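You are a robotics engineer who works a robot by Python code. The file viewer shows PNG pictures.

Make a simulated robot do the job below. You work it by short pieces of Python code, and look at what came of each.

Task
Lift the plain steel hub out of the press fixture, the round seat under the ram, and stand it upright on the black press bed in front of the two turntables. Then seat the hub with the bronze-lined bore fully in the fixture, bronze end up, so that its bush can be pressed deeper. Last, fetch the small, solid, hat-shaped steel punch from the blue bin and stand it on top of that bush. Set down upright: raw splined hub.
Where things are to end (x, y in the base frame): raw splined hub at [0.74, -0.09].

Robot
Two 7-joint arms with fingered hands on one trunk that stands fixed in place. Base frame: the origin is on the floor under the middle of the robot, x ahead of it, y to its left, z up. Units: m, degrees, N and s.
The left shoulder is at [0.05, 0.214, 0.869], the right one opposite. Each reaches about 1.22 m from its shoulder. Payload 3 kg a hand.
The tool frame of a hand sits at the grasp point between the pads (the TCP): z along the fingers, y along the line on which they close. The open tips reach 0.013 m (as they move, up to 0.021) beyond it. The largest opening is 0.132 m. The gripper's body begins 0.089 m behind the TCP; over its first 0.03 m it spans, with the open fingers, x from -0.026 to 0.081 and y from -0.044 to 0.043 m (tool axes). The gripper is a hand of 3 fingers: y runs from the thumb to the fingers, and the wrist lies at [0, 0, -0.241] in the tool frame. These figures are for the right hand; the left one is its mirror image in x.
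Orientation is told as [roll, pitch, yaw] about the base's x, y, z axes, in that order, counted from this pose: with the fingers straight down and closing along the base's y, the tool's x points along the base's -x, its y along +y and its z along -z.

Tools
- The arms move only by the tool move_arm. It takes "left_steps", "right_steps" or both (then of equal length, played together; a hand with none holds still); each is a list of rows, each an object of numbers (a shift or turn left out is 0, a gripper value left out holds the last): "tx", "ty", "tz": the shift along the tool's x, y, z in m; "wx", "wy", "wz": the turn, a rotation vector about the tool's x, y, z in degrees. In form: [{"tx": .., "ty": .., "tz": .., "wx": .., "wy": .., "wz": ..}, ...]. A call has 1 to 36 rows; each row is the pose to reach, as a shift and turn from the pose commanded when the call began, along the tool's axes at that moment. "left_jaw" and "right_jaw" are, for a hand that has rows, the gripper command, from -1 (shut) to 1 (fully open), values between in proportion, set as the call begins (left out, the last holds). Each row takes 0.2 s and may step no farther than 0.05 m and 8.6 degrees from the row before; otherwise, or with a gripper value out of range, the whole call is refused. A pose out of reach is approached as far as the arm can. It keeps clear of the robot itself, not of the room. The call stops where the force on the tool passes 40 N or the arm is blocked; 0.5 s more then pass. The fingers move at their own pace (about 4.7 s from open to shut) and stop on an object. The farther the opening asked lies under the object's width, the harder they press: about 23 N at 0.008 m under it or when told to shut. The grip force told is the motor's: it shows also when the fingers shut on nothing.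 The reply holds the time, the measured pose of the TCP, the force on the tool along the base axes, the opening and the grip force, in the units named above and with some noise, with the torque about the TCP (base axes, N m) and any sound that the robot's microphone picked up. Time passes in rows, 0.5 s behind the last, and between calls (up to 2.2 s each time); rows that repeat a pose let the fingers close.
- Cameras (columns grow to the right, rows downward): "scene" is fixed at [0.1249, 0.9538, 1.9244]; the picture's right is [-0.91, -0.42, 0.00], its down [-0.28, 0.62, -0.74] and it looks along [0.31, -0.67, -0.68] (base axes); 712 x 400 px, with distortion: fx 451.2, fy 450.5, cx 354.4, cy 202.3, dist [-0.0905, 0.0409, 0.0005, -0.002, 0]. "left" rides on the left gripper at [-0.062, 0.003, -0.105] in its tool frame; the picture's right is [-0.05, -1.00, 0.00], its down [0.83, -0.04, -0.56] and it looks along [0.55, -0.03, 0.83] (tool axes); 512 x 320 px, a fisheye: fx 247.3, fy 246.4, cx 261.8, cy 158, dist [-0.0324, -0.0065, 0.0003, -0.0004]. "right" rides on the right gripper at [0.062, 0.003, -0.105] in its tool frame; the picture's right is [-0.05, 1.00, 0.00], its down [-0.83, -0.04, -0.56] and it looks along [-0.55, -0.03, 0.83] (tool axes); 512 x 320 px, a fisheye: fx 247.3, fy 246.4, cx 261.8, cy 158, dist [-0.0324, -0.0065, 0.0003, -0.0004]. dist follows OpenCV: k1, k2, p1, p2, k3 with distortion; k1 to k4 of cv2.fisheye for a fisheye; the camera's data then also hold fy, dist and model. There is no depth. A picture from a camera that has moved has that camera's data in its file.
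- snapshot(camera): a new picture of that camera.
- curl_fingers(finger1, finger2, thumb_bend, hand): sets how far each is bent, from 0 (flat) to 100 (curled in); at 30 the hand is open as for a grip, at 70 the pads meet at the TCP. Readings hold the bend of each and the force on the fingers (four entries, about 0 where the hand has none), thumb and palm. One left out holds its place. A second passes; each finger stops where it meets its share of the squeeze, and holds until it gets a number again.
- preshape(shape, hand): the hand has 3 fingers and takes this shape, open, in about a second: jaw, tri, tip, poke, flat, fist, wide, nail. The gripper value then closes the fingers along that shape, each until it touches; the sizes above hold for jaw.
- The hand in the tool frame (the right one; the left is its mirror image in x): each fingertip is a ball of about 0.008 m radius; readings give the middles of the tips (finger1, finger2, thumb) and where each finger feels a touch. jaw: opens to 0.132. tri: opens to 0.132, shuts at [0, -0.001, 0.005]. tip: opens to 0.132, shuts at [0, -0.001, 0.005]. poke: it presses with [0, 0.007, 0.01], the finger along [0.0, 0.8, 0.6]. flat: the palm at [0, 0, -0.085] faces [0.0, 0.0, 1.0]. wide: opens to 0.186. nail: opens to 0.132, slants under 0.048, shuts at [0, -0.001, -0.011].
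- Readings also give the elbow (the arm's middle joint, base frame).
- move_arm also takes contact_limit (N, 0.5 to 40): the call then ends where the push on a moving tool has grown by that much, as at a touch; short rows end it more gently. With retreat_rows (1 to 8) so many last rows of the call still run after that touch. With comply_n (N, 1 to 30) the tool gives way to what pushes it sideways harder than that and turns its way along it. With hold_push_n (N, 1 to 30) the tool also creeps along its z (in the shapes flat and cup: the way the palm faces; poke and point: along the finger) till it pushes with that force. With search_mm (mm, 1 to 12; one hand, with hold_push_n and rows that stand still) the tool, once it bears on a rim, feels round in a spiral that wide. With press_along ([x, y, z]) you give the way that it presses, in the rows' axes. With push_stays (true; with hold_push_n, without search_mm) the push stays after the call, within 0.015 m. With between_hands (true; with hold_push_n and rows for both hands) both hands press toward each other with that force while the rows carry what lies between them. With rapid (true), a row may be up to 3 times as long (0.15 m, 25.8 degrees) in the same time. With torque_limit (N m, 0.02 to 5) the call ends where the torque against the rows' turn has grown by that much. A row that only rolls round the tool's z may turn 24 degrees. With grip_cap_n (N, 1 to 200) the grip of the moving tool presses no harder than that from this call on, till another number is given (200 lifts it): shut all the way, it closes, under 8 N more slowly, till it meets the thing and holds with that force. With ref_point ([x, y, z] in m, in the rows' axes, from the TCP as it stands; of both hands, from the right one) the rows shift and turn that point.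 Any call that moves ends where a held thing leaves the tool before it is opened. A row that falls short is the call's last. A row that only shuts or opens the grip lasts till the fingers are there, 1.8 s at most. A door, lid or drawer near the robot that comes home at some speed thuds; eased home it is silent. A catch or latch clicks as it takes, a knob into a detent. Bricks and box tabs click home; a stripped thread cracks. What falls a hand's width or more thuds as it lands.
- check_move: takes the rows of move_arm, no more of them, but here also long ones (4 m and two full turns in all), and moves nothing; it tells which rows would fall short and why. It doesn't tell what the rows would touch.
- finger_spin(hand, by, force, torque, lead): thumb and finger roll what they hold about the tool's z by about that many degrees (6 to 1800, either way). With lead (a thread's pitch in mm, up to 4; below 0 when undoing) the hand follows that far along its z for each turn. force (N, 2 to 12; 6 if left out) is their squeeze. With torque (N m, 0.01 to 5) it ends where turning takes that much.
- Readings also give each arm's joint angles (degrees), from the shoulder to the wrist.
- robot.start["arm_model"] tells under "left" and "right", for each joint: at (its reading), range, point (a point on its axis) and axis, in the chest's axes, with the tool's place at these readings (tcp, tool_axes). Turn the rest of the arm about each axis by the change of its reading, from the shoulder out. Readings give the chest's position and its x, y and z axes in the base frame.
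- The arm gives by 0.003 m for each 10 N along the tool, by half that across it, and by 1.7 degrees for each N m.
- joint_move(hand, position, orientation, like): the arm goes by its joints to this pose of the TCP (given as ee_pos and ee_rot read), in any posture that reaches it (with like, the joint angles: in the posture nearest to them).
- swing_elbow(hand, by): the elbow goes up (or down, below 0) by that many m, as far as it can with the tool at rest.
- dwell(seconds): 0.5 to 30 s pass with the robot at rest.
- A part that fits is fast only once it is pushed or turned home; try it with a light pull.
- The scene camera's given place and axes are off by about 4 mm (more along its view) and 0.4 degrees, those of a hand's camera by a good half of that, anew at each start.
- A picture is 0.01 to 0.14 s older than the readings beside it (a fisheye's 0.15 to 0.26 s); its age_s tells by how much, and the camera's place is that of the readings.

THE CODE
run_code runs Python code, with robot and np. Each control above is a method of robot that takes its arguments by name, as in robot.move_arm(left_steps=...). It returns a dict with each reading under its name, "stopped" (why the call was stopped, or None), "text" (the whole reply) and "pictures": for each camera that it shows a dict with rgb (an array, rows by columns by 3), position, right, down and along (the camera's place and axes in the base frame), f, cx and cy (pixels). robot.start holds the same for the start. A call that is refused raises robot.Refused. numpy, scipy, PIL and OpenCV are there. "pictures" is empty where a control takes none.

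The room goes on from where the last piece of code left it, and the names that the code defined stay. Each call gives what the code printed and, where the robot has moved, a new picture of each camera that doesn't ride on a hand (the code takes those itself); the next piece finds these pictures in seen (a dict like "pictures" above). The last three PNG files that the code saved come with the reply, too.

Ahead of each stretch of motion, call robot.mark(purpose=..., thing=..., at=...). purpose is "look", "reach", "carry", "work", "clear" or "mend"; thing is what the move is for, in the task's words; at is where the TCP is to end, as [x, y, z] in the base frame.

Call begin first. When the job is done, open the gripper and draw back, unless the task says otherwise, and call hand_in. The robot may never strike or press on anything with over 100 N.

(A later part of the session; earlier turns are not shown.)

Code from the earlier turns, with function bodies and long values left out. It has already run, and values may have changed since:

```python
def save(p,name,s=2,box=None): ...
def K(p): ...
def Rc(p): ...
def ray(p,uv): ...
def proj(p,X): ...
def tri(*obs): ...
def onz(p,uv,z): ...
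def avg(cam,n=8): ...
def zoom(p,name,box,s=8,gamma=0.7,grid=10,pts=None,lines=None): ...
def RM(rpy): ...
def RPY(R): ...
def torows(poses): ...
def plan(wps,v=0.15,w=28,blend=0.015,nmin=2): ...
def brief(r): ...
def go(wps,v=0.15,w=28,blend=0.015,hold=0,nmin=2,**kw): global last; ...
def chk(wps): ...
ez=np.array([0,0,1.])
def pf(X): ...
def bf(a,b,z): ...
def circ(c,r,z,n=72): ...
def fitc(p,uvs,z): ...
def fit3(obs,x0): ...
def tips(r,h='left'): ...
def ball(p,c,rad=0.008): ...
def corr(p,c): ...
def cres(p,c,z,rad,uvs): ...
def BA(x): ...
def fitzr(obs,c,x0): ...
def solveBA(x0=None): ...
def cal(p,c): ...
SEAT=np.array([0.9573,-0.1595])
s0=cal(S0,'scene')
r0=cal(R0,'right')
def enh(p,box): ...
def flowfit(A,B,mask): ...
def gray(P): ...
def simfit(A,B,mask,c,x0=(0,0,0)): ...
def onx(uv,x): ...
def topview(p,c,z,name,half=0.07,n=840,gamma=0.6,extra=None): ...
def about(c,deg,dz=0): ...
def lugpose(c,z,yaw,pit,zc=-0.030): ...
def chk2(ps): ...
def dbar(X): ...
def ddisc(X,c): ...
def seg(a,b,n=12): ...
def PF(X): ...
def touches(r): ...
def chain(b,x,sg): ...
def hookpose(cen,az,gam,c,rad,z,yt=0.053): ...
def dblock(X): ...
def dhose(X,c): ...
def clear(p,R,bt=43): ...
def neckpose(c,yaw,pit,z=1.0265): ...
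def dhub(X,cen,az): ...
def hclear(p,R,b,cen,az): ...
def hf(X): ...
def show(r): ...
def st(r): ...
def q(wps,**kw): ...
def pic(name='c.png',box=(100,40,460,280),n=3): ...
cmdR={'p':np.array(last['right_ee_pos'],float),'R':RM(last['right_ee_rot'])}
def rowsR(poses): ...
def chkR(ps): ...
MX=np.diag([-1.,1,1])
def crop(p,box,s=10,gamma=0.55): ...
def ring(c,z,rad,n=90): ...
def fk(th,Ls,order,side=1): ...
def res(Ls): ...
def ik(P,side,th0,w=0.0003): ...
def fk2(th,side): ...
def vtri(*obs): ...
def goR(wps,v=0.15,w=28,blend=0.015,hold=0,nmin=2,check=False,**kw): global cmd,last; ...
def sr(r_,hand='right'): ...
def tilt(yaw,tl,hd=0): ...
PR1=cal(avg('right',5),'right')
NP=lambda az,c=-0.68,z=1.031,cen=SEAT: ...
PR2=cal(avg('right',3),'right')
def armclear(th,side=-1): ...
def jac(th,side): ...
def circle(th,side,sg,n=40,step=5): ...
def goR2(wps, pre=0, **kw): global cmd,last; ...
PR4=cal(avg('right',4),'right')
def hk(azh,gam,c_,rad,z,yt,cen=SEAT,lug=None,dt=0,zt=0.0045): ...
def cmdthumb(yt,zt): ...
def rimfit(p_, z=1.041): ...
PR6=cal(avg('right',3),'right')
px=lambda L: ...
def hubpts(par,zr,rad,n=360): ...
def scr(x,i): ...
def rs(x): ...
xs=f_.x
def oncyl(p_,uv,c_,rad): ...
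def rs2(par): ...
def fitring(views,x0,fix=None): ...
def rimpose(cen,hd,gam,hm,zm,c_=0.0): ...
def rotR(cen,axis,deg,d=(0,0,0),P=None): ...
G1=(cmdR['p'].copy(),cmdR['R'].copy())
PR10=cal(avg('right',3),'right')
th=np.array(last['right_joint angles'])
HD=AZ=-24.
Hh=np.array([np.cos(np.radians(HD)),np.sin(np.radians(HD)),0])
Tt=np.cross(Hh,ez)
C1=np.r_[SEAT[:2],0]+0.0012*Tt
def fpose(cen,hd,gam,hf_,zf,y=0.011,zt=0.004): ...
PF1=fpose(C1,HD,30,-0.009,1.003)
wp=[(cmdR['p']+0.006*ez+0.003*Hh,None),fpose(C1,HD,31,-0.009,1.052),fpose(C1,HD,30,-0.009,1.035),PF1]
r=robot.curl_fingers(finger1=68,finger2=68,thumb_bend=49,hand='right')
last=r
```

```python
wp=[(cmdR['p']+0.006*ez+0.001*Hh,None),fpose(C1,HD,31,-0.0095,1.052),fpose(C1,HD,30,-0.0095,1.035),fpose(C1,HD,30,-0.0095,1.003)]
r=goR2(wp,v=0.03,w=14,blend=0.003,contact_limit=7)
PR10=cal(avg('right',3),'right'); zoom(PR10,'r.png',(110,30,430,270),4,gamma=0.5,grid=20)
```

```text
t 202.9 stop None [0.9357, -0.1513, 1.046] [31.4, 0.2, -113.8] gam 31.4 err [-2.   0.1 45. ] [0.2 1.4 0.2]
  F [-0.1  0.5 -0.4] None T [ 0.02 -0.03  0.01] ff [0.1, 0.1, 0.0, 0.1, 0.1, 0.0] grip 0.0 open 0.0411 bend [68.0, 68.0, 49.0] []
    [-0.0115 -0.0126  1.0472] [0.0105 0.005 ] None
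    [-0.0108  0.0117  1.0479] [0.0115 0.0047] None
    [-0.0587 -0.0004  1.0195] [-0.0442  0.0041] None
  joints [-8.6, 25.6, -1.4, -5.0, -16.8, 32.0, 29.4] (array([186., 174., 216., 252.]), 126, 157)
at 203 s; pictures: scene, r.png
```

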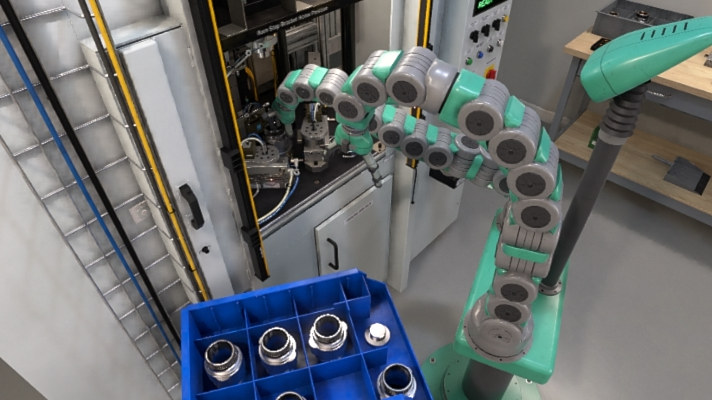

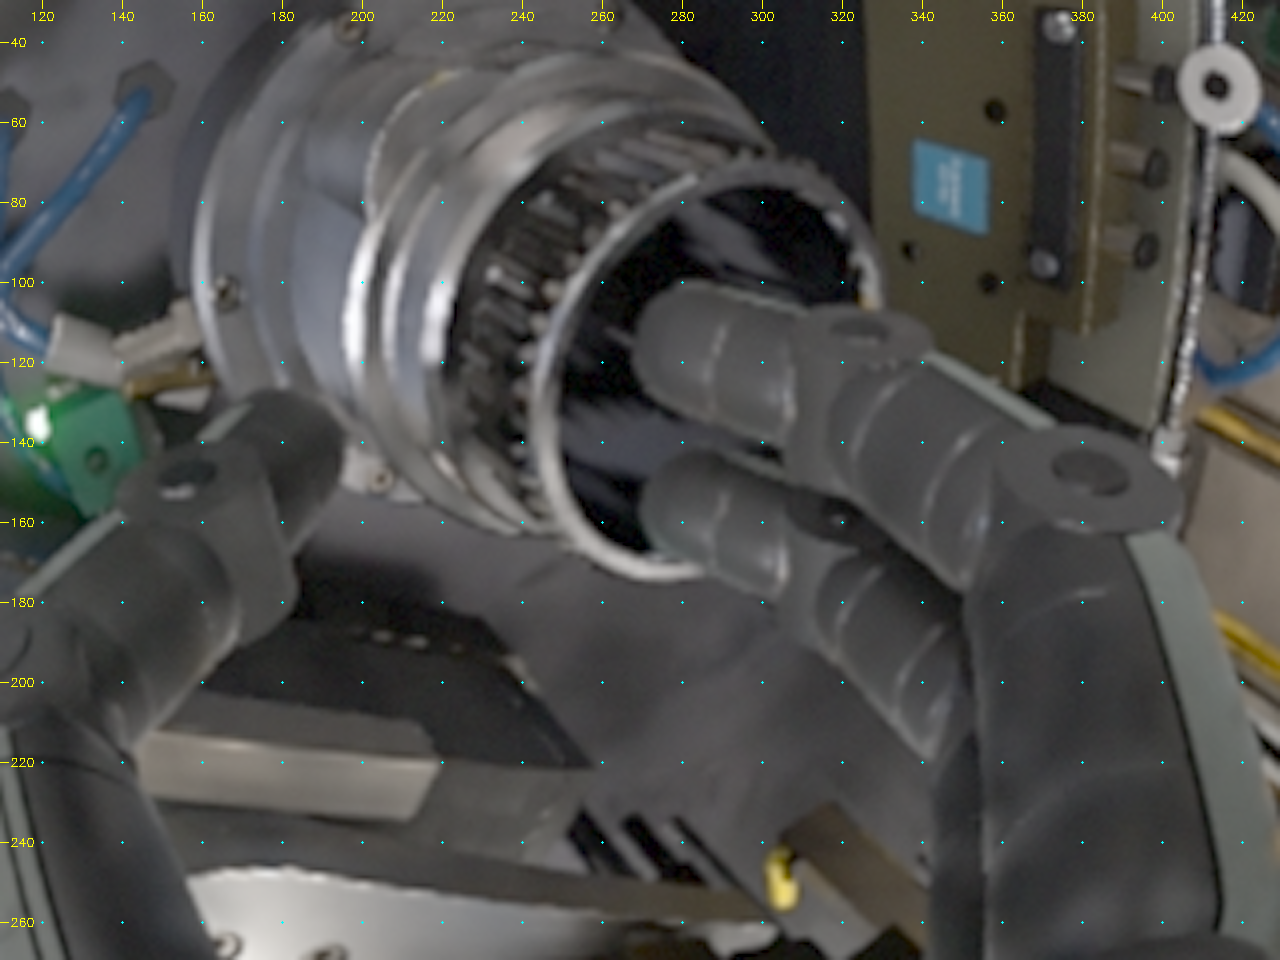

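```python
print(last['text'])
```

```text
t: 202.9
left_ee_pos: [0.4997, 0.1601, 1.2277]
left_ee_rot: [10.2, -9.9, -100.0]
left_force: [0.1, 0.3, 0.1]
left_wrist_torque: [-0.02, -0.01, 0.03]
left_opening: 0.1316
left_grasp_force: 0.0
left_shape: jaw
left_bend: [30.0, 30.0, 30.0]
left_finger forces: [0.1, 0.1, 0.1, 0.0, 0.0, 0.1]
left_fingertips: [[-0.0116, 0.0744, 0.005], [0.0113, 0.0738, 0.005], [0.0002, -0.0745, 0.0045]]
left_joint angles: [2.2, 1.1, 0.0, 17.8, 11.8, 32.4, -8.9]
left_elbow: [0.2062, 0.2216, 1.5041]
right_ee_pos: [0.9357, -0.1513, 1.046]
right_ee_rot: [31.4, 0.2, -113.8]
right_force: [-0.3, -0.4, -0.4]
right_wrist_torque: [0.03, 0.02, 0.01]
right_opening: 0.0411
right_grasp_force: 0.0
right_shape: fingers
right_bend: [68.0, 68.0, 49.0]
right_finger forces: [0.1, 0.1, 0.0, 0.1, 0.1, 0.0]
right_fingertips: [[0.0127, 0.0105, 0.005], [-0.0116, 0.0115, 0.0047], [0.0005, -0.0442, 0.0041]]
right_joint angles: [-8.6, 25.6, -1.4, -5.0, -16.8, 32.0, 29.4]
right_elbow: [0.5616, -0.1187, 1.2085]
right hand out of reach, approached as far as the arm can: row 8 (row 8: the arm can't take that pose from this posture; short by 0.005 m and 1.0 degrees)
right joints allow a turn about the tool's z of: [140.0, -200.0]
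chest position: [-0.0001, -0.0002, 0.953]
chest axes: [[1.0, 0.0, 0.0], [0.0, 1.0, 0.0], [0.0, 0.0, 1.0]]
at 203 s; pictures: none, as the robot has not moved
```

```python
_sr=sr
def sr(r_,hand='right'):
    _sr(r_,hand)
    for l in r_['text'].split('\n'):
        if 'reach' in l or 'sound' in l or 'heard' in l or 'micro' in l: print('  !!',l)
cmdR['p']=np.array(last['right_ee_pos'],float); cmdR['R']=RM(last['right_ee_rot'])
wp=[fpose(C1,HD,31.4,-0.011,1.03),fpose(C1,HD,30.5,-0.0095,1.003)]
goR(wp,v=0.03,w=14,blend=0.003,check=True)
r=goR2(wp,v=0.03,w=14,blend=0.003,contact_limit=7)
PR10=cal(avg('right',3),'right'); zoom(PR10,'r.png',(110,30,430,270),4,gamma=0.5,grid=20)
```

```text
10 every row is in reach
t 205.4 stop None [0.9378, -0.1529, 0.9996] [30.7, 0.1, -113.8] gam 30.7 err [ 0.5  0.7 -1.3] [0.1 0.2 0.2]
  F [ 0.9  0.9 -0.7] None T [0.01 0.02 0.  ] ff [0.0, 0.1, 0.0, 0.0, 0.1, 0.0] grip 0.0 open 0.0411 bend [68.0, 68.0, 49.0] []
    [-0.009  -0.012   1.0007] [0.0105 0.005 ] None
    [-0.0082  0.0123  1.0014] [0.0115 0.0047] None
    [-0.0564  0.0003  0.9735] [-0.0442  0.0041] None
  joints [-8.5, 23.2, -1.1, 1.1, -16.3, 26.7, 33.7] (array([184., 171., 212., 249.]), 156, 125)
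at 205 s; pictures: scene, r.png
```

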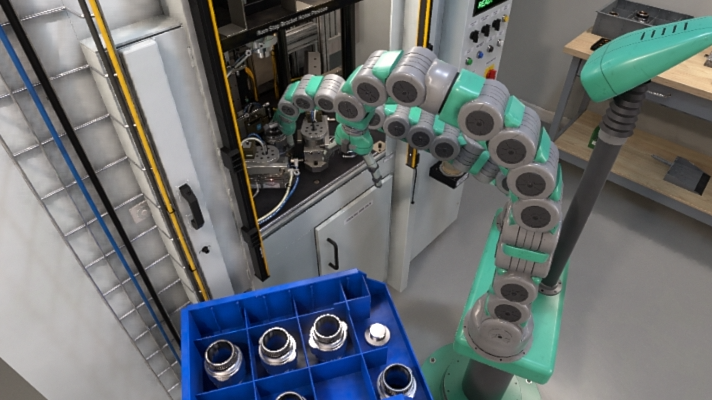

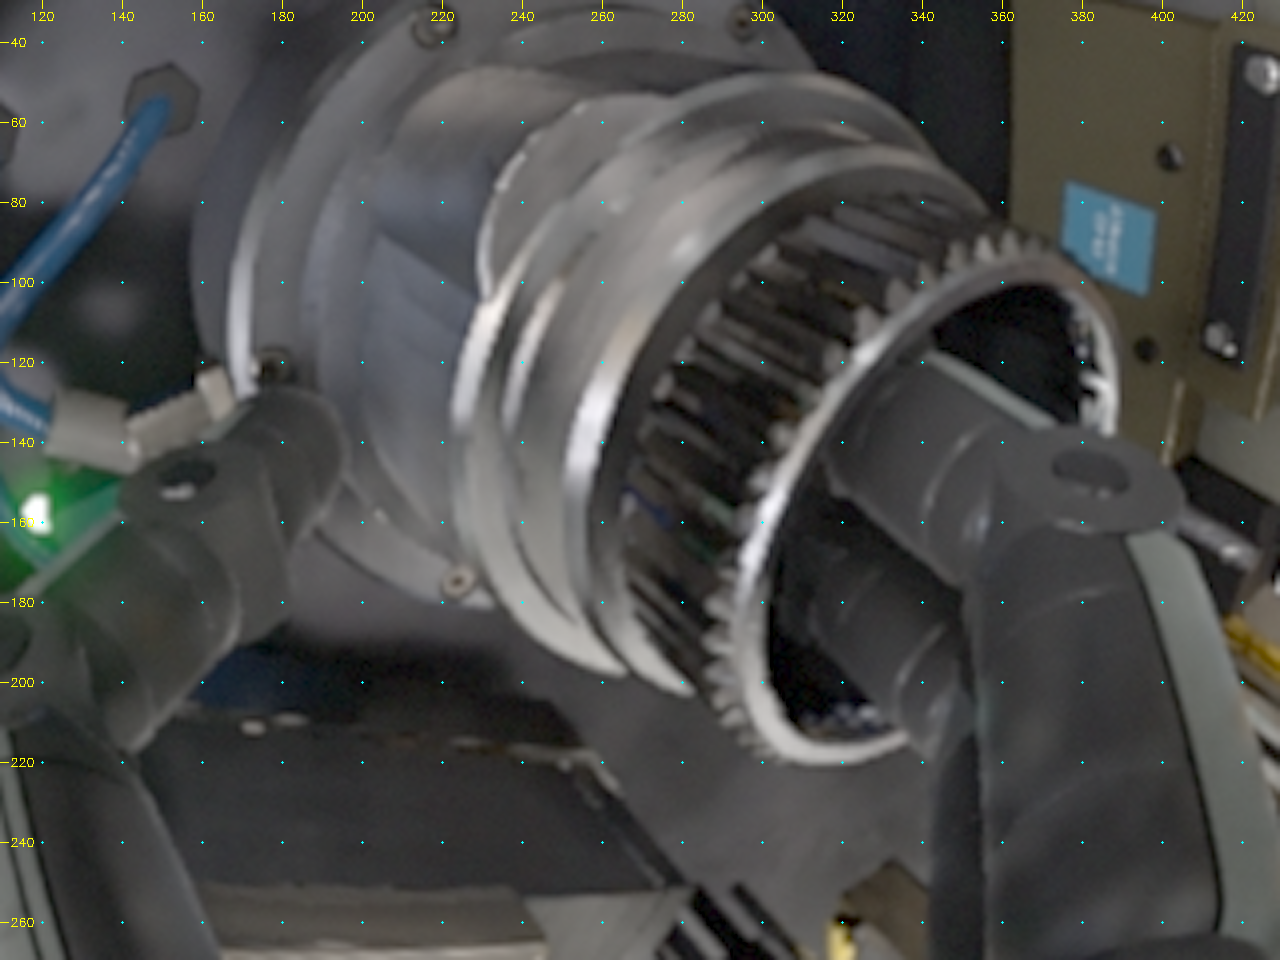

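```python
robot.mark(purpose='reach',thing='raw splined hub',at=[float(x) for x in cmdR['p']])
r=robot.curl_fingers(finger1=84,finger2=84,hand='right'); last=r; sr(r)
```

```text
t 206.6 stop None [0.9411, -0.1547, 1.0005] [30.3, 0.1, -113.9] gam 30.3 err [ 4.3  1.  -0.4] [ 0.1 -0.2  0.1]
  F [13.8 -2.7  0.4] [ 8.9 -1.8 -0. ] T [-0.04 -0.28  0.02] ff [9.0, 10.3, 0.0, 0.1, 4.8, 0.0] grip 11.8 open 0.0286 bend [76.0, 74.0, 49.0] []
    [-0.0196 -0.011   1.0002] [-0.0026 -0.0012] [-1.9 -2.7  4.5]
    [-0.0157  0.0129  1.0005] [0.0009 0.0005] [-3.4  3.1  4.6]
    [-0.0515  0.0008  0.9744] [-0.0432  0.005 ] [  0.1   0.1 -10.3]
  joints [-8.3, 23.8, -1.1, 0.0, -16.0, 27.7, 32.9] (array([182., 169., 210., 247.]), 154, 125)
at 207 s; pictures: scene
```

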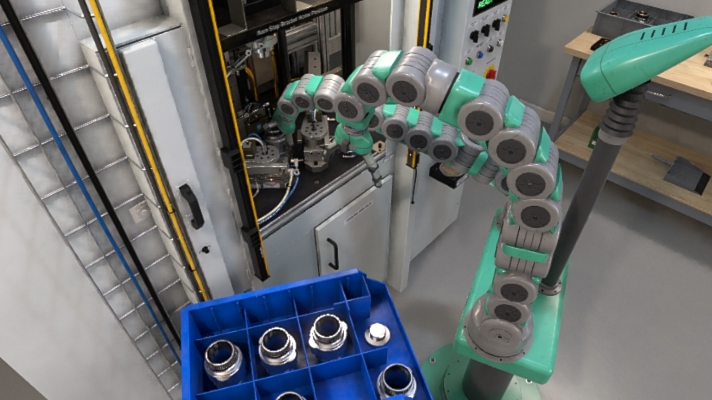

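```python
r=goR2([(cmdR['p']+0.0025*ez+0.001*Hh,None)],v=0.02)
r=robot.curl_fingers(thumb_bend=70,hand='right'); last=r; sr(r)
```

```text
t 207.7 stop None [0.9422, -0.1543, 1.0023] [30.1, 0.1, -114.1] gam 30.1 err [ 4.1  0.2 -1.1] [ 0.1 -0.4 -0.1]
  F [11.8 -1.  -2.6] None T [-0.03 -0.26  0.04] ff [9.9, 10.4, 0.0, 0.0, 6.5, 0.1] grip 13.1 open 0.0271 bend [76.0, 75.0, 47.0] []
    [-0.0205 -0.0116  1.0016] [-0.0043 -0.0017] [-2.4 -1.9  6. ]
    [-0.0168  0.0129  1.0022] [-0.0008 -0.0004] [-2.1  2.1  3.9]
    [-0.0508 -0.0001  0.9763] [-0.0432  0.005 ] [ 1.2  0.5 -8.7]
  joints [-8.3, 24.3, -1.1, -0.9, -15.9, 28.4, 32.3] (array([182., 169., 210., 247.]), 153, 127)
t 208.6 stop None [0.939, -0.153, 1.0023] [29.5, 0.0, -114.0] gam 29.5 err [ 0.6  0.3 -1.1] [ 0. -1. -0.]
  F [ 5.3 -0.6 -2.9] [ 8.  -1.4 -2.2] T [-0.05 -0.44  0.03] ff [10.1, 10.5, 0.0, 0.0, 14.9, 0.1] grip 18.2 open 0.025 bend [76.0, 74.0, 54.0] []
    [-0.0218 -0.0113  1.0013] [-0.0026 -0.0003] [-2.3 -2.4  4.8]
    [-0.0194  0.0118  1.0009] [-0.0007  0.0012] [-1.4  2.6  5.2]
    [-0.0516  0.0004  0.976 ] [-0.041  0.007] [ 4.3  0.1 -3.3]
  joints [-8.3, 24.3, -1.1, -0.9, -15.5, 28.6, 32.1] (array([182., 169., 210., 247.]), 153, 126)
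at 209 s; pictures: scene
```

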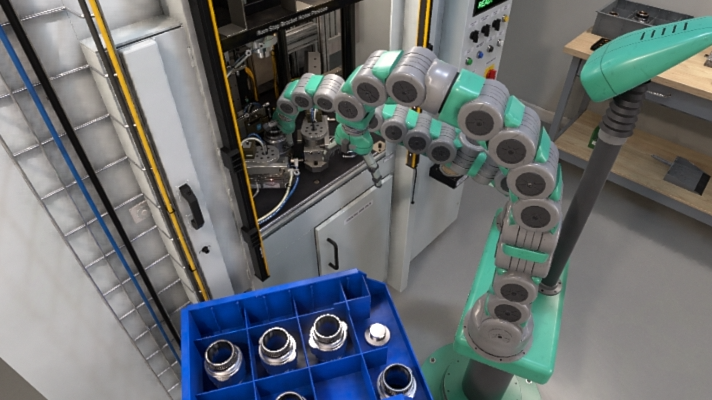

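```python
robot.mark(purpose='carry',thing='raw splined hub',at=[0.722,-0.082,0.99])
G2=(cmdR['p'].copy(),cmdR['R'].copy())
r=goR2([(G2[0]+0.006*ez,None)],v=0.02,hold=2)
```

```text
t 209.9 stop None [0.94, -0.1546, 1.0021] [29.9, 0.0, -114.1] gam 29.9 err [ 2.2  1.4 -7.3] [ 0.  -0.6 -0.1]
  F [  7.   -0.7 -13.4] [  6.9  -0.8 -13.3] T [-0.01 -0.15  0.04] ff [10.6, 11.1, 0.0, 0.0, 9.3, 0.0] grip 15.5 open 0.0256 bend [76.0, 74.0, 54.0] []
    [-0.0211 -0.0114  1.0016] [-0.0031 -0.0012] [-2.4 -1.4  3.6]
    [-0.0178  0.0129  1.0007] [-0.0007  0.0012] [-2.5  2.8  4.4]
    [-0.0499  0.0014  0.9756] [-0.041  0.007] [ 5.1 -0.3  1.8]
  joints [-8.3, 24.2, -1.1, -0.7, -15.8, 28.4, 32.4] (array([182., 169., 210., 247.]), 153, 126)
at 210 s; pictures: scene
```

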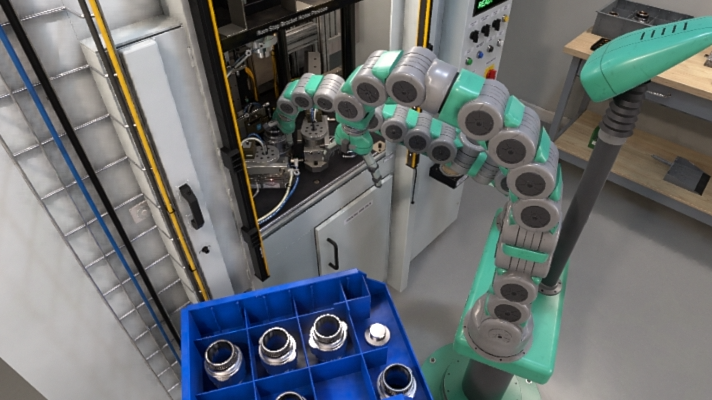

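```python
r=goR2([(G2[0]+0.011*ez+0.003*Hh,None)],v=0.02,hold=2)
```

```text
t 211.2 stop None [0.942, -0.1531, 1.0075] [29.8, 0.1, -114.0] gam 29.8 err [ 0.4 -0.8 -6.9] [ 0.1 -0.7  0. ]
  F [ -0.2   0.2 -18. ] [ -0.2   0.2 -17.2] T [-0.04 -0.28 -0.04] ff [11.8, 11.1, 0.0, 0.1, 14.2, 0.1] grip 17.8 open 0.0262 bend [76.0, 75.0, 54.0] []
    [-0.0196 -0.0129  1.0062] [-0.0033 -0.0004] [-3.6 -1.8  3.6]
    [-0.0184  0.0109  1.0066] [-0.002  -0.0001] [-3.4  2.   2.8]
    [-0.0505 -0.0012  0.981 ] [-0.0426  0.0061] [5.7 0.8 0.3]
  joints [-8.1, 25.4, -1.2, -3.1, -15.8, 30.2, 30.9] (array([181., 169., 209., 246.]), 147, 132)
at 211 s; pictures: scene
```

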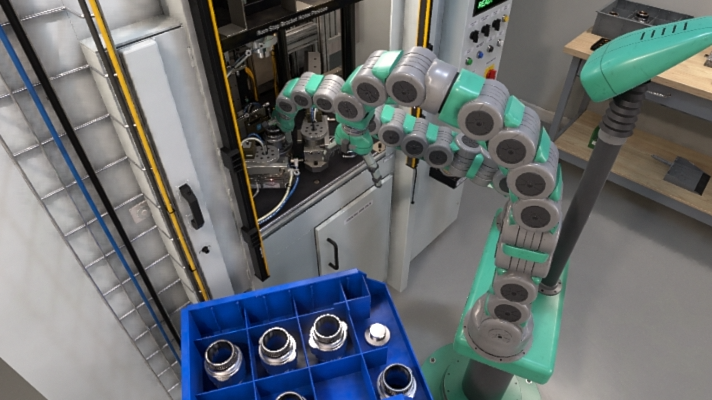

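```python
PH0=cal(avg('right',4),'right'); zoom(PH0,'r.png',(110,30,430,270),4,gamma=0.5,grid=20)
P1c=corr(PR1,xs[5:11])
print(tri((PR1,(223,167)),(r0,(351.5,192)),(s0,(316.3,181.7))),tri((P1c,(223,167)),(corr(r0,xs[5:11]),(351.5,192)),(s0,(316.3,181.7))))
TG=np.array([0.74,-0.09]); print(pf(np.r_[TG,0.918]))
topview(PR1,TG,0.918,'t1.png',half=0.14,extra=[0.0425,0.05]); topview(r0,TG,0.918,'t2.png',half=0.14,extra=[0.0425,0.05])
for nm,o in dict(plate=[(PR1,(249,146)),(r0,(331,206.5))],fit1=[(PR1,(236,124)),(s0,(302.5,160))],fit2=[(PR1,(200.5,128)),(s0,(296.5,172))],pin=[(PR1,(301,199)),(s0,(338,143.5))]).items():
    X,e=tri(*o); print(nm,X,pf(X),e)
```

```text
(array([ 0.7471, -0.0761,  0.9195]), [0.0022, 0.0016, 0.0009]) (array([ 0.7462, -0.0756,  0.9223]), [0.0006, 0.0017, 0.0013])
[-0.2281 -0.0022  0.918 ]
plate [ 0.7898 -0.1214  0.9136] [-0.171  -0.0164  0.9136] [0.01, 0.01]
fit1 [ 0.8078 -0.0948  0.9829] [-0.1623  0.0145  0.9829] [0.002, 0.002]
fit2 [ 0.7994 -0.0405  0.9722] [-0.1873  0.0634  0.9722] [0.0003, 0.0003]
pin [ 0.7185 -0.1938  1.013 ] [-0.216  -0.1075  1.013 ] [0.0011, 0.0011]
at 211 s; pictures: r.png, t1.png, t2.png
```

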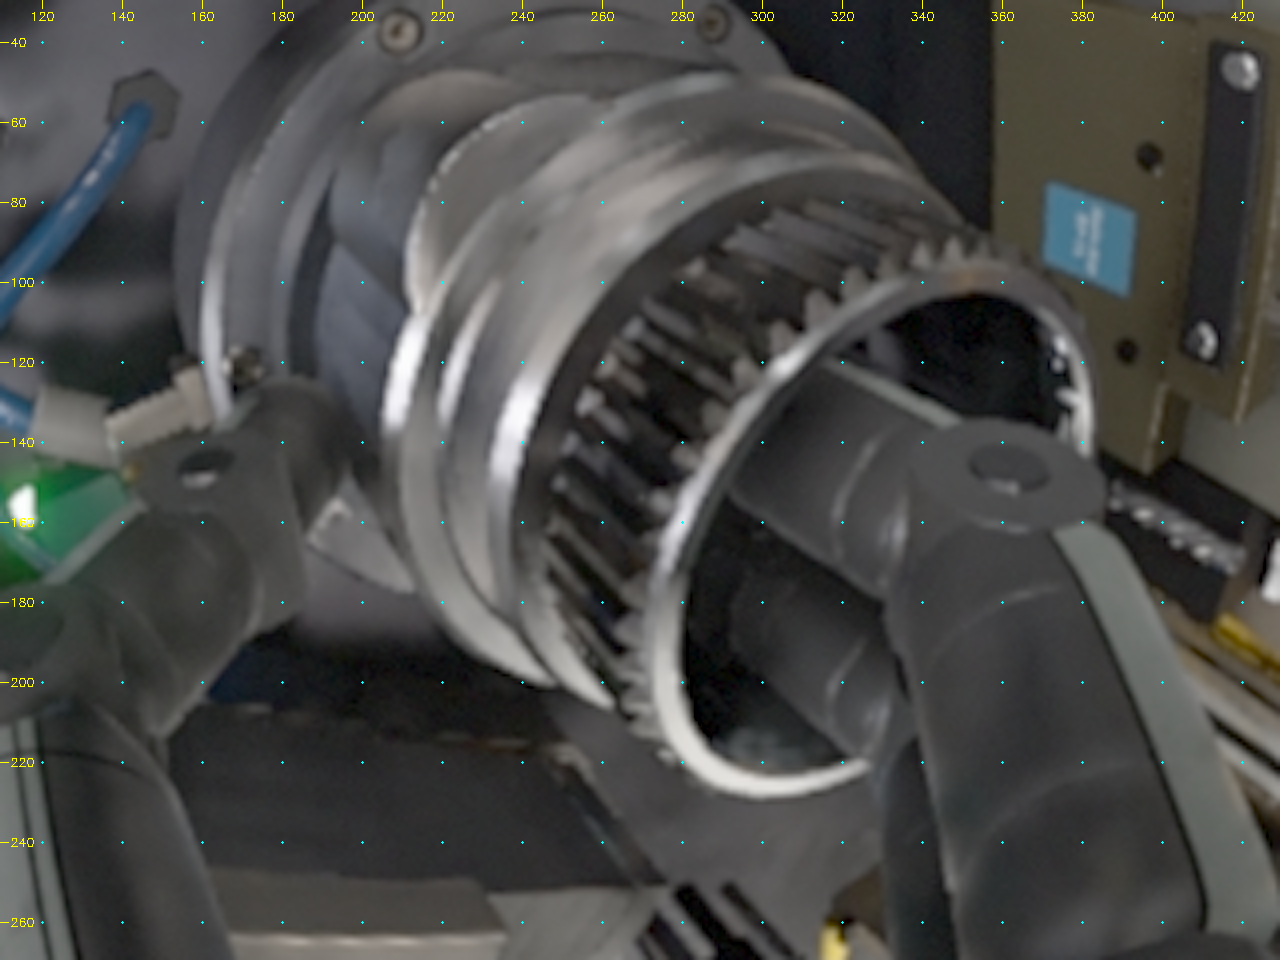

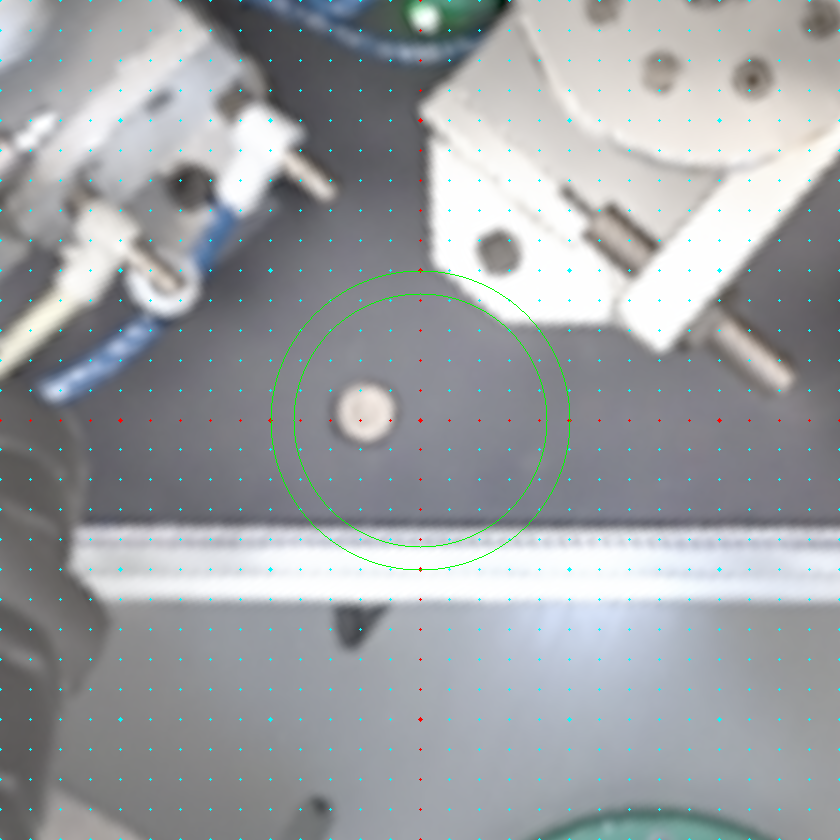

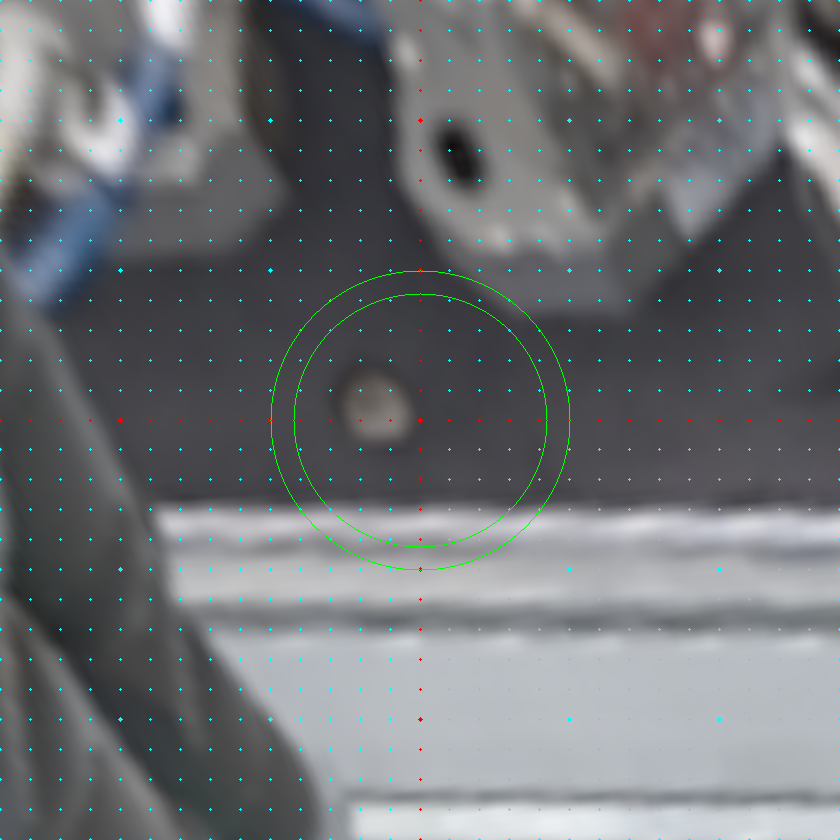

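```python
G3=(cmdR['p'].copy(),cmdR['R'].copy()); B0=C1+0.943*ez   # commanded place of the hub's bottom centre
def hubpose(B,lean,yaw=0):
    P=rotR(B0,Tt,lean,P=G3); P=rotR(B0,ez,yaw,P=P); return (P[0]+np.array(B)-B0,P[1])
wp=[hubpose(B0+0.015*ez+0.0003*Hh,2.0),hubpose(B0+0.036*ez,4.0)]
goR(wp,v=0.025,blend=0.003,check=True)
r=goR2(wp,v=0.025,blend=0.003,hold=1,contact_limit=8)
PH1=cal(avg('right',3),'right'); zoom(PH1,'r.png',(110,30,430,270),4,gamma=0.5,grid=20)
```

```text
9 every row is in reach
Traceback (most recent call last):
  File "code130", line 6, in <module>
    r=goR2(wp,v=0.025,blend=0.003,hold=1,contact_limit=8)
  File "code96", line 12, in goR2
    sr(r_); return r_
    ~~^^^^
  File "code124", line 3, in sr
    _sr(r_,hand)
    ~~~^^^^^^^^^
  File "code87", line 17, in sr
    print('t',r_['t'],'stop',r_['stopped'],g('ee_pos'),g('ee_rot'),'gam',np.degrees(np.arcsin(R_[2,1])).round(1),'err',(1000*M@(p_-C['p'])).round(1),np.degrees(M@Rot.from_matrix(R_@C['R'].T).as_rotvec()).round(1))
                                                                                              ~~^^^^^
IndexError: too many indices for array: array is 1-dimensional, but 2 were indexed
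at 212 s; pictures: scene
```

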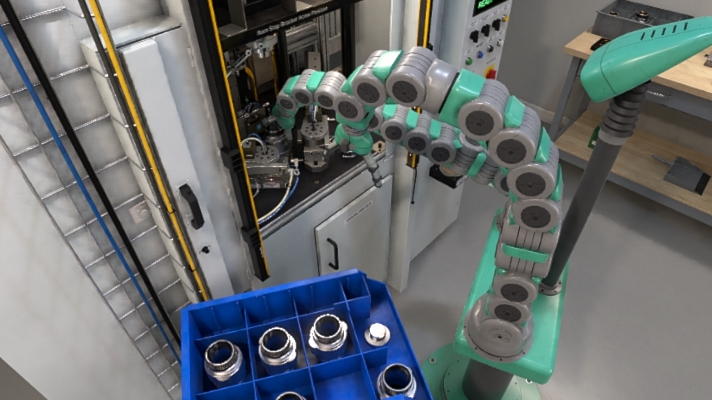

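```python
HB0=B0.copy(); B0=np.diag([-1.,1,-1])
def hubpose(B,lean,yaw=0):
    P=rotR(HB0,Tt,lean,P=G3); P=rotR(HB0,ez,yaw,P=P); return (P[0]+np.array(B)-HB0,P[1])
print(last['stopped'],cmdR)
if last['stopped']: cmdR['R']=RM(last['right_ee_rot'])
sr(last)
PH1=cal(avg('right',3),'right'); zoom(PH1,'r.png',(110,30,430,270),4,gamma=0.5,grid=20)
```

```text
stopped in row 4 (right hand): the force on the tool changed by as much as was asked; the commanded pose now lies on the row's line, as far along as the tool got {'p': array([ 0.9416, -0.1541,  1.0209]), 'R': array([-0.95957705, -0.62683852,  0.71889814])}
t 212.5 stop stopped in row 4 (right hand): the force on the tool changed by as much as was asked; the commanded pose now lies on the row's line, as far along as the tool got [0.9416, -0.1541, 1.0209] [31.0, 0.4, -113.9] gam 31.0 err [0. 0. 0.] [0. 0. 0.]
  F [ 3.4 -2.6  3.7] None T [ 0.   -0.46 -0.01] ff [10.5, 11.6, 0.1, 0.1, 14.5, 0.0] grip 18.0 open 0.0287 bend [75.0, 74.0, 53.0] []
    [-0.0178 -0.011   1.0201] [-0.0015  0.0001] [-5.2 -3.  -0.3]
    [-0.0159  0.0124  1.0202] [0.0002 0.0008] [-3.4  2.4  0.3]
    [-0.0499 -0.0002  0.9937] [-0.0426  0.0061] [ 5.7 -0.  -1.2]
  joints [-8.2, 24.5, -1.2, -1.9, -16.1, 29.2, 31.6] (array([182., 169., 210., 247.]), 141, 137)
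at 212 s; pictures: r.png
```

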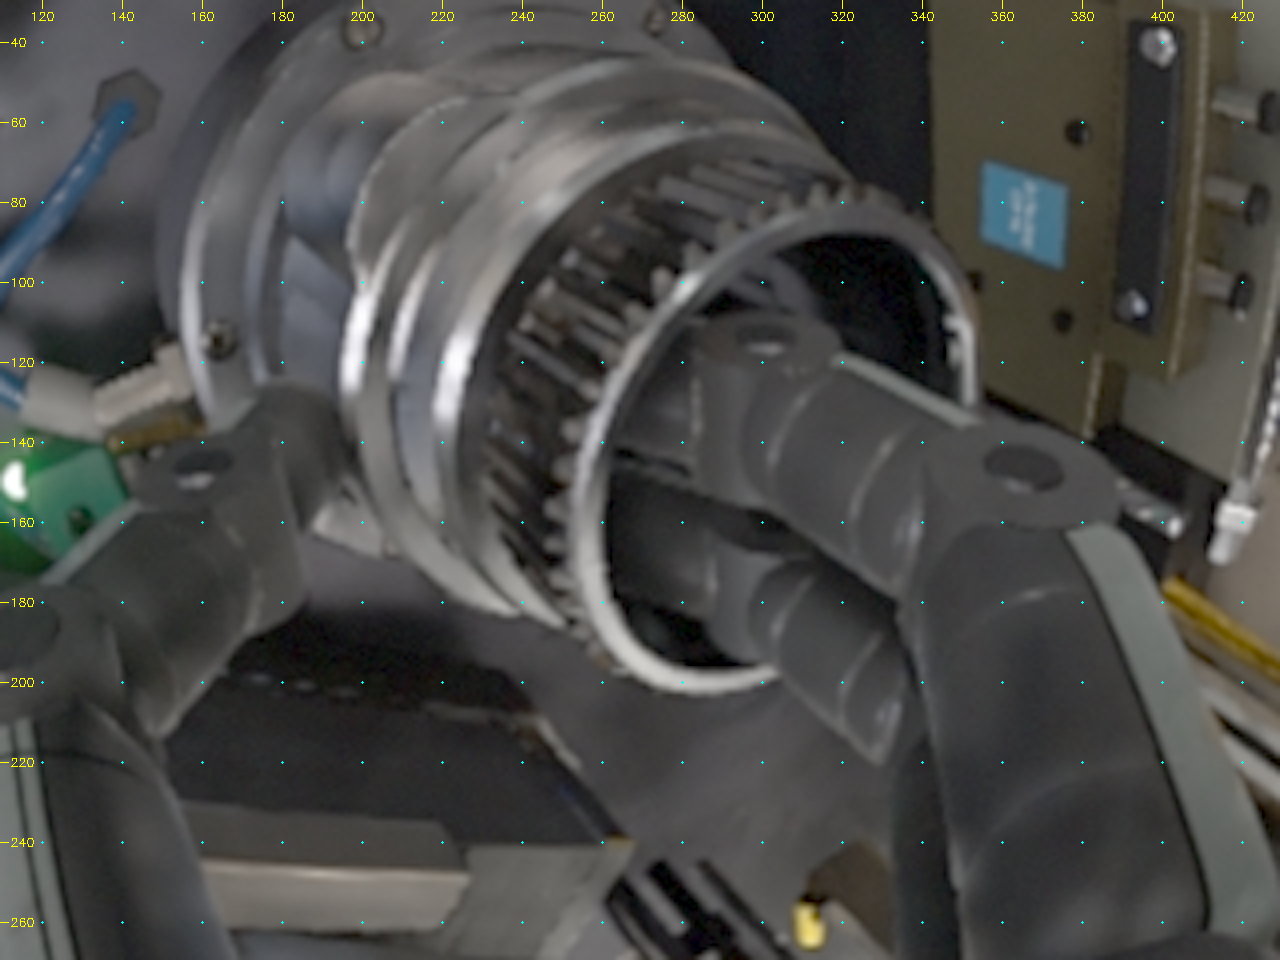

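```python
X,e=tri((PR4,(230.5,262)),(PR6,(174,204.5)),(PH0,(126,169))); print('green',X,pf(X),e)
X,e=tri((PR4,(205,240)),(PH1,(140,133))); print('fitting',X,pf(X),e)
robot.mark(purpose='mend',thing='raw splined hub',at=[0.93,-0.149,1.07])
r=robot.curl_fingers(finger1=68,finger2=68,thumb_bend=47,hand='right'); last=r; sr(r)
cmdR['p']=np.array(last['right_ee_pos'],float); cmdR['R']=RM(last['right_ee_rot'])
wp=[fpose(C1,HD,33,-0.0105,1.04),fpose(C1,HD,34,-0.0115,1.056),fpose(C1,HD,33,-0.016,1.074)]
goR(wp,v=0.05,blend=0.003,check=True); print(wp[-1][0],clear(wp[-1][0],wp[-1][1]@MX,30))
```

```text
green [ 0.8926 -0.1382  0.9885] [-0.0681 -0.0001  0.9885] [0.0142, 0.021, 0.0172]
fitting [ 0.8898 -0.1321  0.9649] [-0.0727  0.0048  0.9649] [0.0012, 0.0012]
t 213.6 stop None [0.9428, -0.1534, 1.0145] [31.7, -0.2, -113.8] gam 31.7 err [ 0.8 -1.1 -6.4] [-0.6  0.7  0.1]
  F [-0.4  0.2  0.6] [ 1.  -0.4  0.9] T [-0.03 -0.03  0.02] ff [0.1, 0.0, 0.0, 0.0, 0.1, 0.0] grip 0.1 open 0.0453 bend [68.0, 68.0, 47.0] []
    [-0.0031 -0.0126  1.0152] [0.0112 0.006 ] None
    [-0.0031  0.0112  1.0166] [0.0118 0.0049] None
    [-0.0545 -0.0001  0.9862] [-0.0479  0.0037] None
  joints [-8.3, 23.5, -1.3, 0.1, -16.9, 27.5, 33.1] (array([184., 171., 212., 250.]), 147, 133)
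8 every row is in reach
[ 0.93177718 -0.14945007  1.07136365] [[21, 43, 49, 44, 78], [99, 89, 91, 125, 81], [127, 118, 120, 154, 102], [139, 143, 97, 139, 63]]
at 214 s; pictures: scene
```

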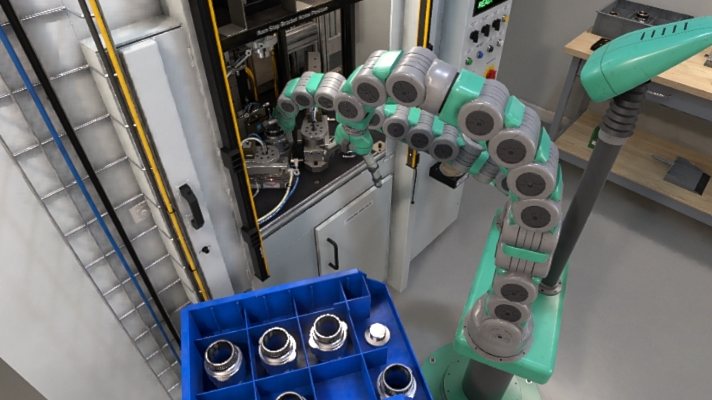

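```python
wp=[fpose(C1,HD,33,-0.009,1.04),fpose(C1,HD,34,-0.0115,1.064)]
print(clear(wp[-1][0],wp[-1][1]@MX,30)); goR(wp,v=0.05,blend=0.003,check=True)
r=goR2(wp,v=0.05,blend=0.003)
r=robot.preshape(shape='nail',hand='right'); last=r; sr(r)
r=goR2([(cmdR['p'],None)],hold=8,right_jaw=2*0.03/0.132-1)
PN=cal(avg('right',4),'right'); zoom(PN,'r.png',(90,30,450,300),4,gamma=0.5,grid=10)
```

```text
[[20, 42, 48, 42, 78], [87, 78, 81, 114, 76], [116, 107, 109, 143, 93], [130, 135, 86, 128, 54]]
7 every row is in reach
t 215.3 stop None [0.9342, -0.1525, 1.0623] [33.9, 0.0, -114.3] gam 33.9 err [-1.1  1.8  1.1] [ 0.  -0.1 -0.3]
  F [-0.9  0.4  0.2] None T [ 0.03 -0.    0.01] ff [0.0, 0.1, 0.1, 0.0, 0.0, 0.0] grip 0.1 open 0.0447 bend [68.0, 68.0, 47.0] []
    [-0.0112 -0.0098  1.0636] [0.0112 0.006 ] None
    [-0.0115  0.014   1.0648] [0.0118 0.0049] None
    [-0.0616  0.0021  1.0325] [-0.0479  0.0037] None
  joints [-8.3, 22.6, -1.8, -0.2, -18.0, 28.3, 33.3] (array([189., 175., 219., 252.]), 123, 162)
t 216.2 stop None [0.934, -0.1524, 1.0627] [33.9, 0.0, -114.3] gam 33.9 err [-1.3  1.8  1.5] [ 0.  -0.1 -0.3]
  F [-1.  -0.4  0.2] None T [0.04 0.01 0.  ] ff [0.1, 0.0, 0.0, 0.1, 0.0, 0.1] grip 0.1 open 0.1315 bend [31.0, 33.0, 32.0] []
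    [ 0.0392 -0.0103  1.0975] [0.072  0.0064] None
    [0.0371 0.0141 1.0953] [0.0691 0.0071] None
    [-0.083   0.0016  1.0168] [-0.0744  0.0053] None
  joints [-8.3, 22.6, -1.8, -0.2, -18.0, 28.3, 33.3] (array([189., 175., 219., 252.]), 123, 162)
t 220.4 stop None [0.934, -0.1524, 1.0626] [33.9, 0.0, -114.3] gam 33.9 err [-1.3  1.8  1.4] [ 0.  -0.1 -0.3]
  F [ 0.1 -0.3 -0.5] [-0.1  0.  -0.1] T [-0.01 -0.01  0.  ] ff [0.0, 0.1, 0.0, 0.0, 0.1, 0.0] grip 0.0 open 0.0314 bend [66.0, 66.0, 50.0] []
    [-0.0108 -0.0111  1.0843] [ 0.0232 -0.0106] None
    [-0.0118  0.0145  1.0847] [ 0.0226 -0.0114] None
    [-0.051   0.0019  1.0593] [-0.0241 -0.0122] None
  joints [-8.3, 22.6, -1.8, -0.3, -18.0, 28.4, 33.3] (array([189., 175., 219., 252.]), 122, 164)
at 220 s; pictures: scene, r.png
```

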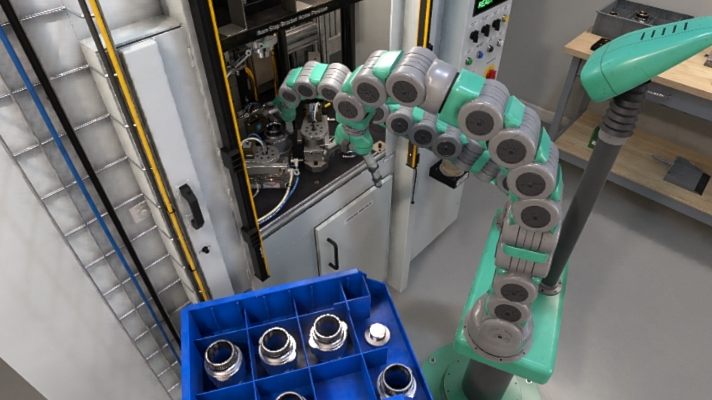

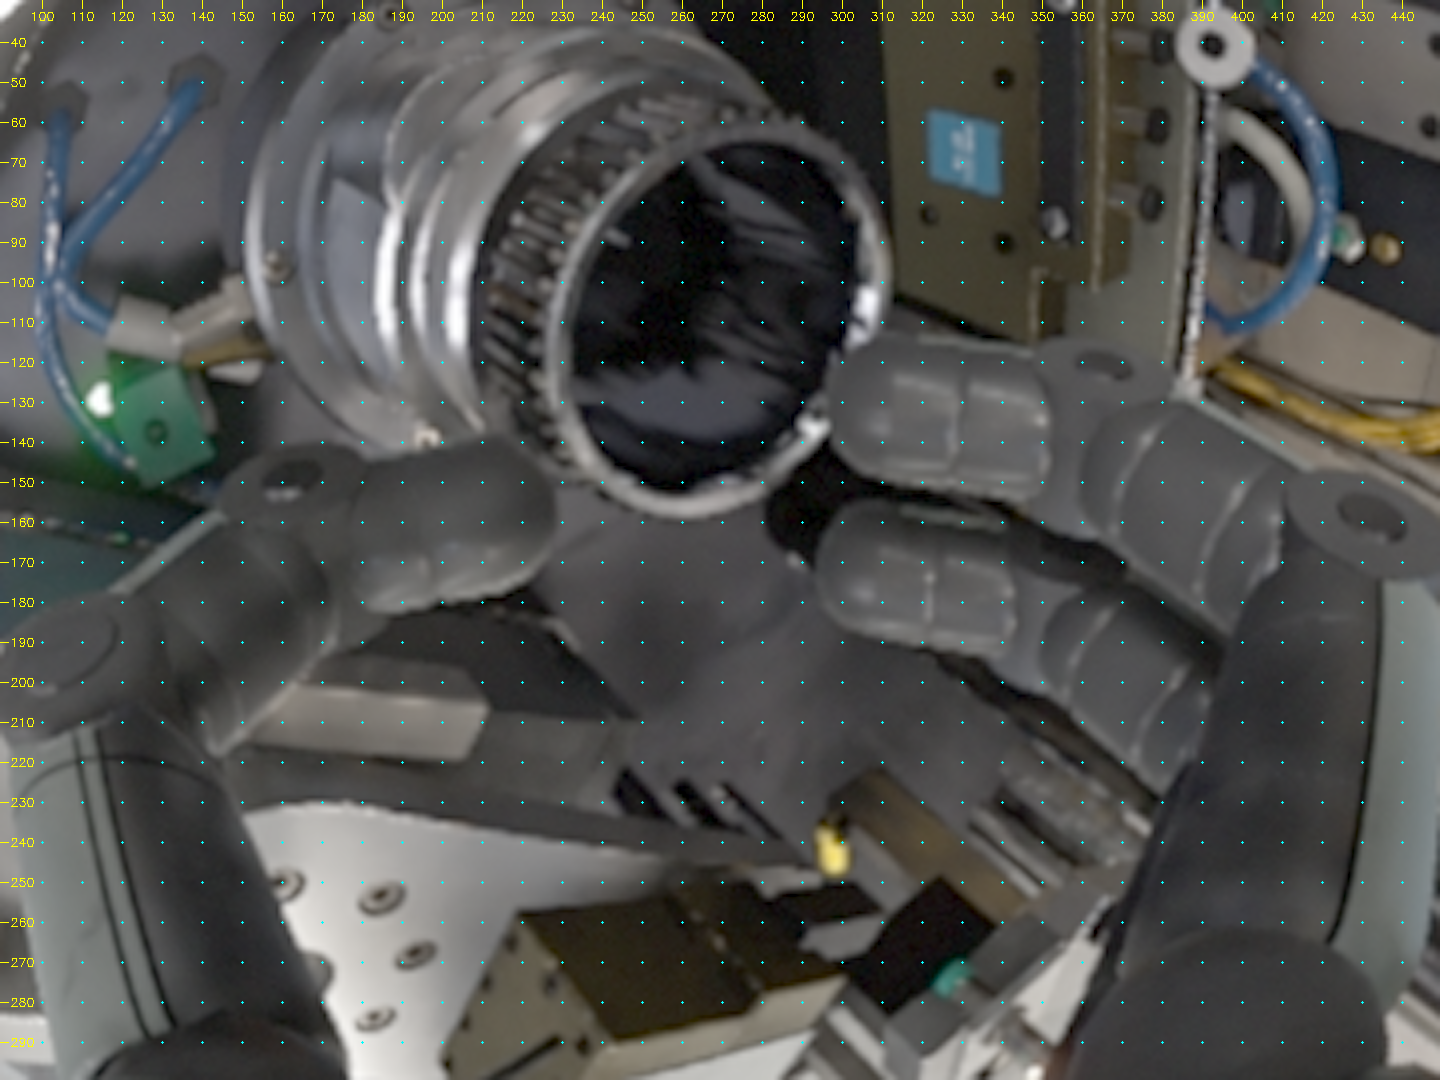

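```python
pT=np.array(last['right_ee_pos']); RT=RM(last['right_ee_rot'])
def ontool(p_,uv,x):
    o,d=ray(p_,uv); o=RT.T@(o-pT); d=RT.T@d; return (o+d*(x-o[0])/d[0]).round(4)
for P_ in (PN,corr(PN,xs[5:11])):
    print('f',ontool(P_,(312,129),0.012),ontool(P_,(366,120.5),0.0215),ontool(P_,(432,158),0.023),'t',ontool(P_,(212,155),0),ontool(P_,(162,149),0.0105),ontool(P_,(104,193),0.0125))
X,e=tri((PR4,(230.5,262)),(PR6,(174,204.5+0)),(PN,(128.5,137.5))); print('green',X,pf(X),e)
X,e=tri((PR4,(230.5,262)),(PN,(128.5,137.5))); print('green',X,pf(X),e)
X,e=tri((PR4,(203,241)),(PN,(126,111))); print('fitting',X,pf(X),e)
X,e=tri((PR2,(163,268)),(PR1,(233,91))); print('block2 corner',X,pf(X),e)
```

```text
f [ 0.012   0.0229 -0.0092] [ 0.0215  0.0431 -0.0209] [ 0.023   0.0565 -0.0514] t [ 0.     -0.0238 -0.0086] [ 0.0105 -0.0438 -0.0182] [ 0.0125 -0.0571 -0.0504]
f [ 0.012   0.0244 -0.0133] [ 0.0215  0.0447 -0.0249] [ 0.023   0.0581 -0.0557] t [ 0.     -0.0226 -0.0126] [ 0.0105 -0.0428 -0.0221] [ 0.0125 -0.0562 -0.0545]
green [ 0.8899 -0.1411  0.9793] [-0.0698 -0.0037  0.9793] [0.0118, 0.0228, 0.0165]
green [ 0.8679 -0.1482  0.9445] [-0.0884 -0.0173  0.9445] [0.0004, 0.0004]
fitting [ 0.882  -0.1278  0.947 ] [-0.0814  0.0065  0.947 ] [0.0, 0.0]
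block2 corner [ 0.8578 -0.0864  0.9781] [-0.1174  0.0382  0.9781] [0.0057, 0.0057]
at 220 s; pictures: none, as the robot has not moved
```

```python
HD=AZ=-22.5
Hh=np.array([np.cos(np.radians(HD)),np.sin(np.radians(HD)),0]); Tt=np.cross(Hh,ez)
C1=np.r_[SEAT[:2],0]+0.0015*Tt; CEN=C1[:2].copy()
def npose(cen,hd,gam,hm,zm): return fpose(cen,hd,gam,hm,zm,y=0,zt=-0.011)
TH_N=np.vstack([seg(np.array([0,-0.034,-0.097]),np.array([0,-0.059,-0.053])),seg(np.array([0,-0.059,-0.053]),np.array([0,-0.046,-0.0225])),seg(np.array([0,-0.046,-0.0225]),np.array([0,-0.026,-0.011]))])
def clearN(P):
    X=PF(P[0]+TH_N@P[1].T); return [[int(1000*(f-0.0135).min()) for f in (dbar(X),ddisc(X,[-0.116,-0.088]),ddisc(X,[-0.102,0.113]),dblock(X))]]+clear(P[0],P[1]@MX)[1:]
PG=npose(C1,HD,26.5,-0.0335,0.992); print(clearN(PG))
wp=[npose(C1,HD,30,-0.0335,1.045),npose(C1,HD,27.5,-0.0335,1.015),PG]
goR(wp+[npose(C1,HD,27,-0.0335,1.02),npose(C1,HD,29,-0.036,1.036)],v=0.03,blend=0.003,check=True)
```

```text
[[10, 35, 47, 18], [18, 24, 35, 49, 66], [47, 45, 52, 78, 61], [80, 96, 15, 56, 21]]
23 every row is in reach
at 220 s; pictures: scene
```

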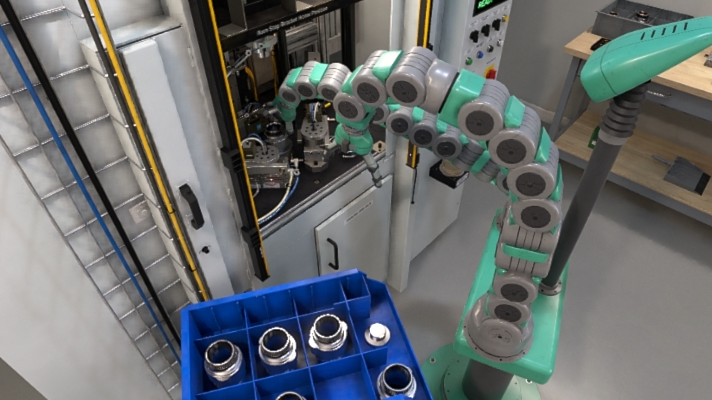

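```python
robot.mark(purpose='reach',thing='raw splined hub',at=[float(x) for x in PG[0]])
r=goR2(wp,v=0.03,blend=0.003,contact_limit=7,right_jaw=2*0.035/0.132-1)
PR10=cal(avg('right',3),'right'); zoom(PR10,'r.png',(90,30,450,300),3.5,gamma=0.5,grid=20)
```

```text
t 224.5 stop None [0.9288, -0.1493, 0.9813] [26.5, 0.5, -112.4] gam 26.5 err [-1.6 -0.  -0.9] [ 0.5 -0.   0.1]
  F [ 0.8 -0.3  0.2] None T [-0.01 -0.02  0.01] ff [0.0, 0.7, 0.1, 0.1, 0.1, 0.0] grip 0.1 open 0.0351 bend [64.0, 64.0, 48.0] []
    [-0.0125 -0.0114  1.0024] [ 0.0253 -0.0109] None
    [-0.0117  0.012   1.0032] [ 0.0264 -0.0114] [-5.1  4.2  1.5]
    [-0.0599 -0.0001  0.9792] [-0.0275 -0.0114] None
  joints [-8.4, 23.5, -0.5, 0.9, -13.1, 27.6, 31.0] (array([177., 165., 204., 238.]), 161, 112)
at 224 s; pictures: scene, r.png
```

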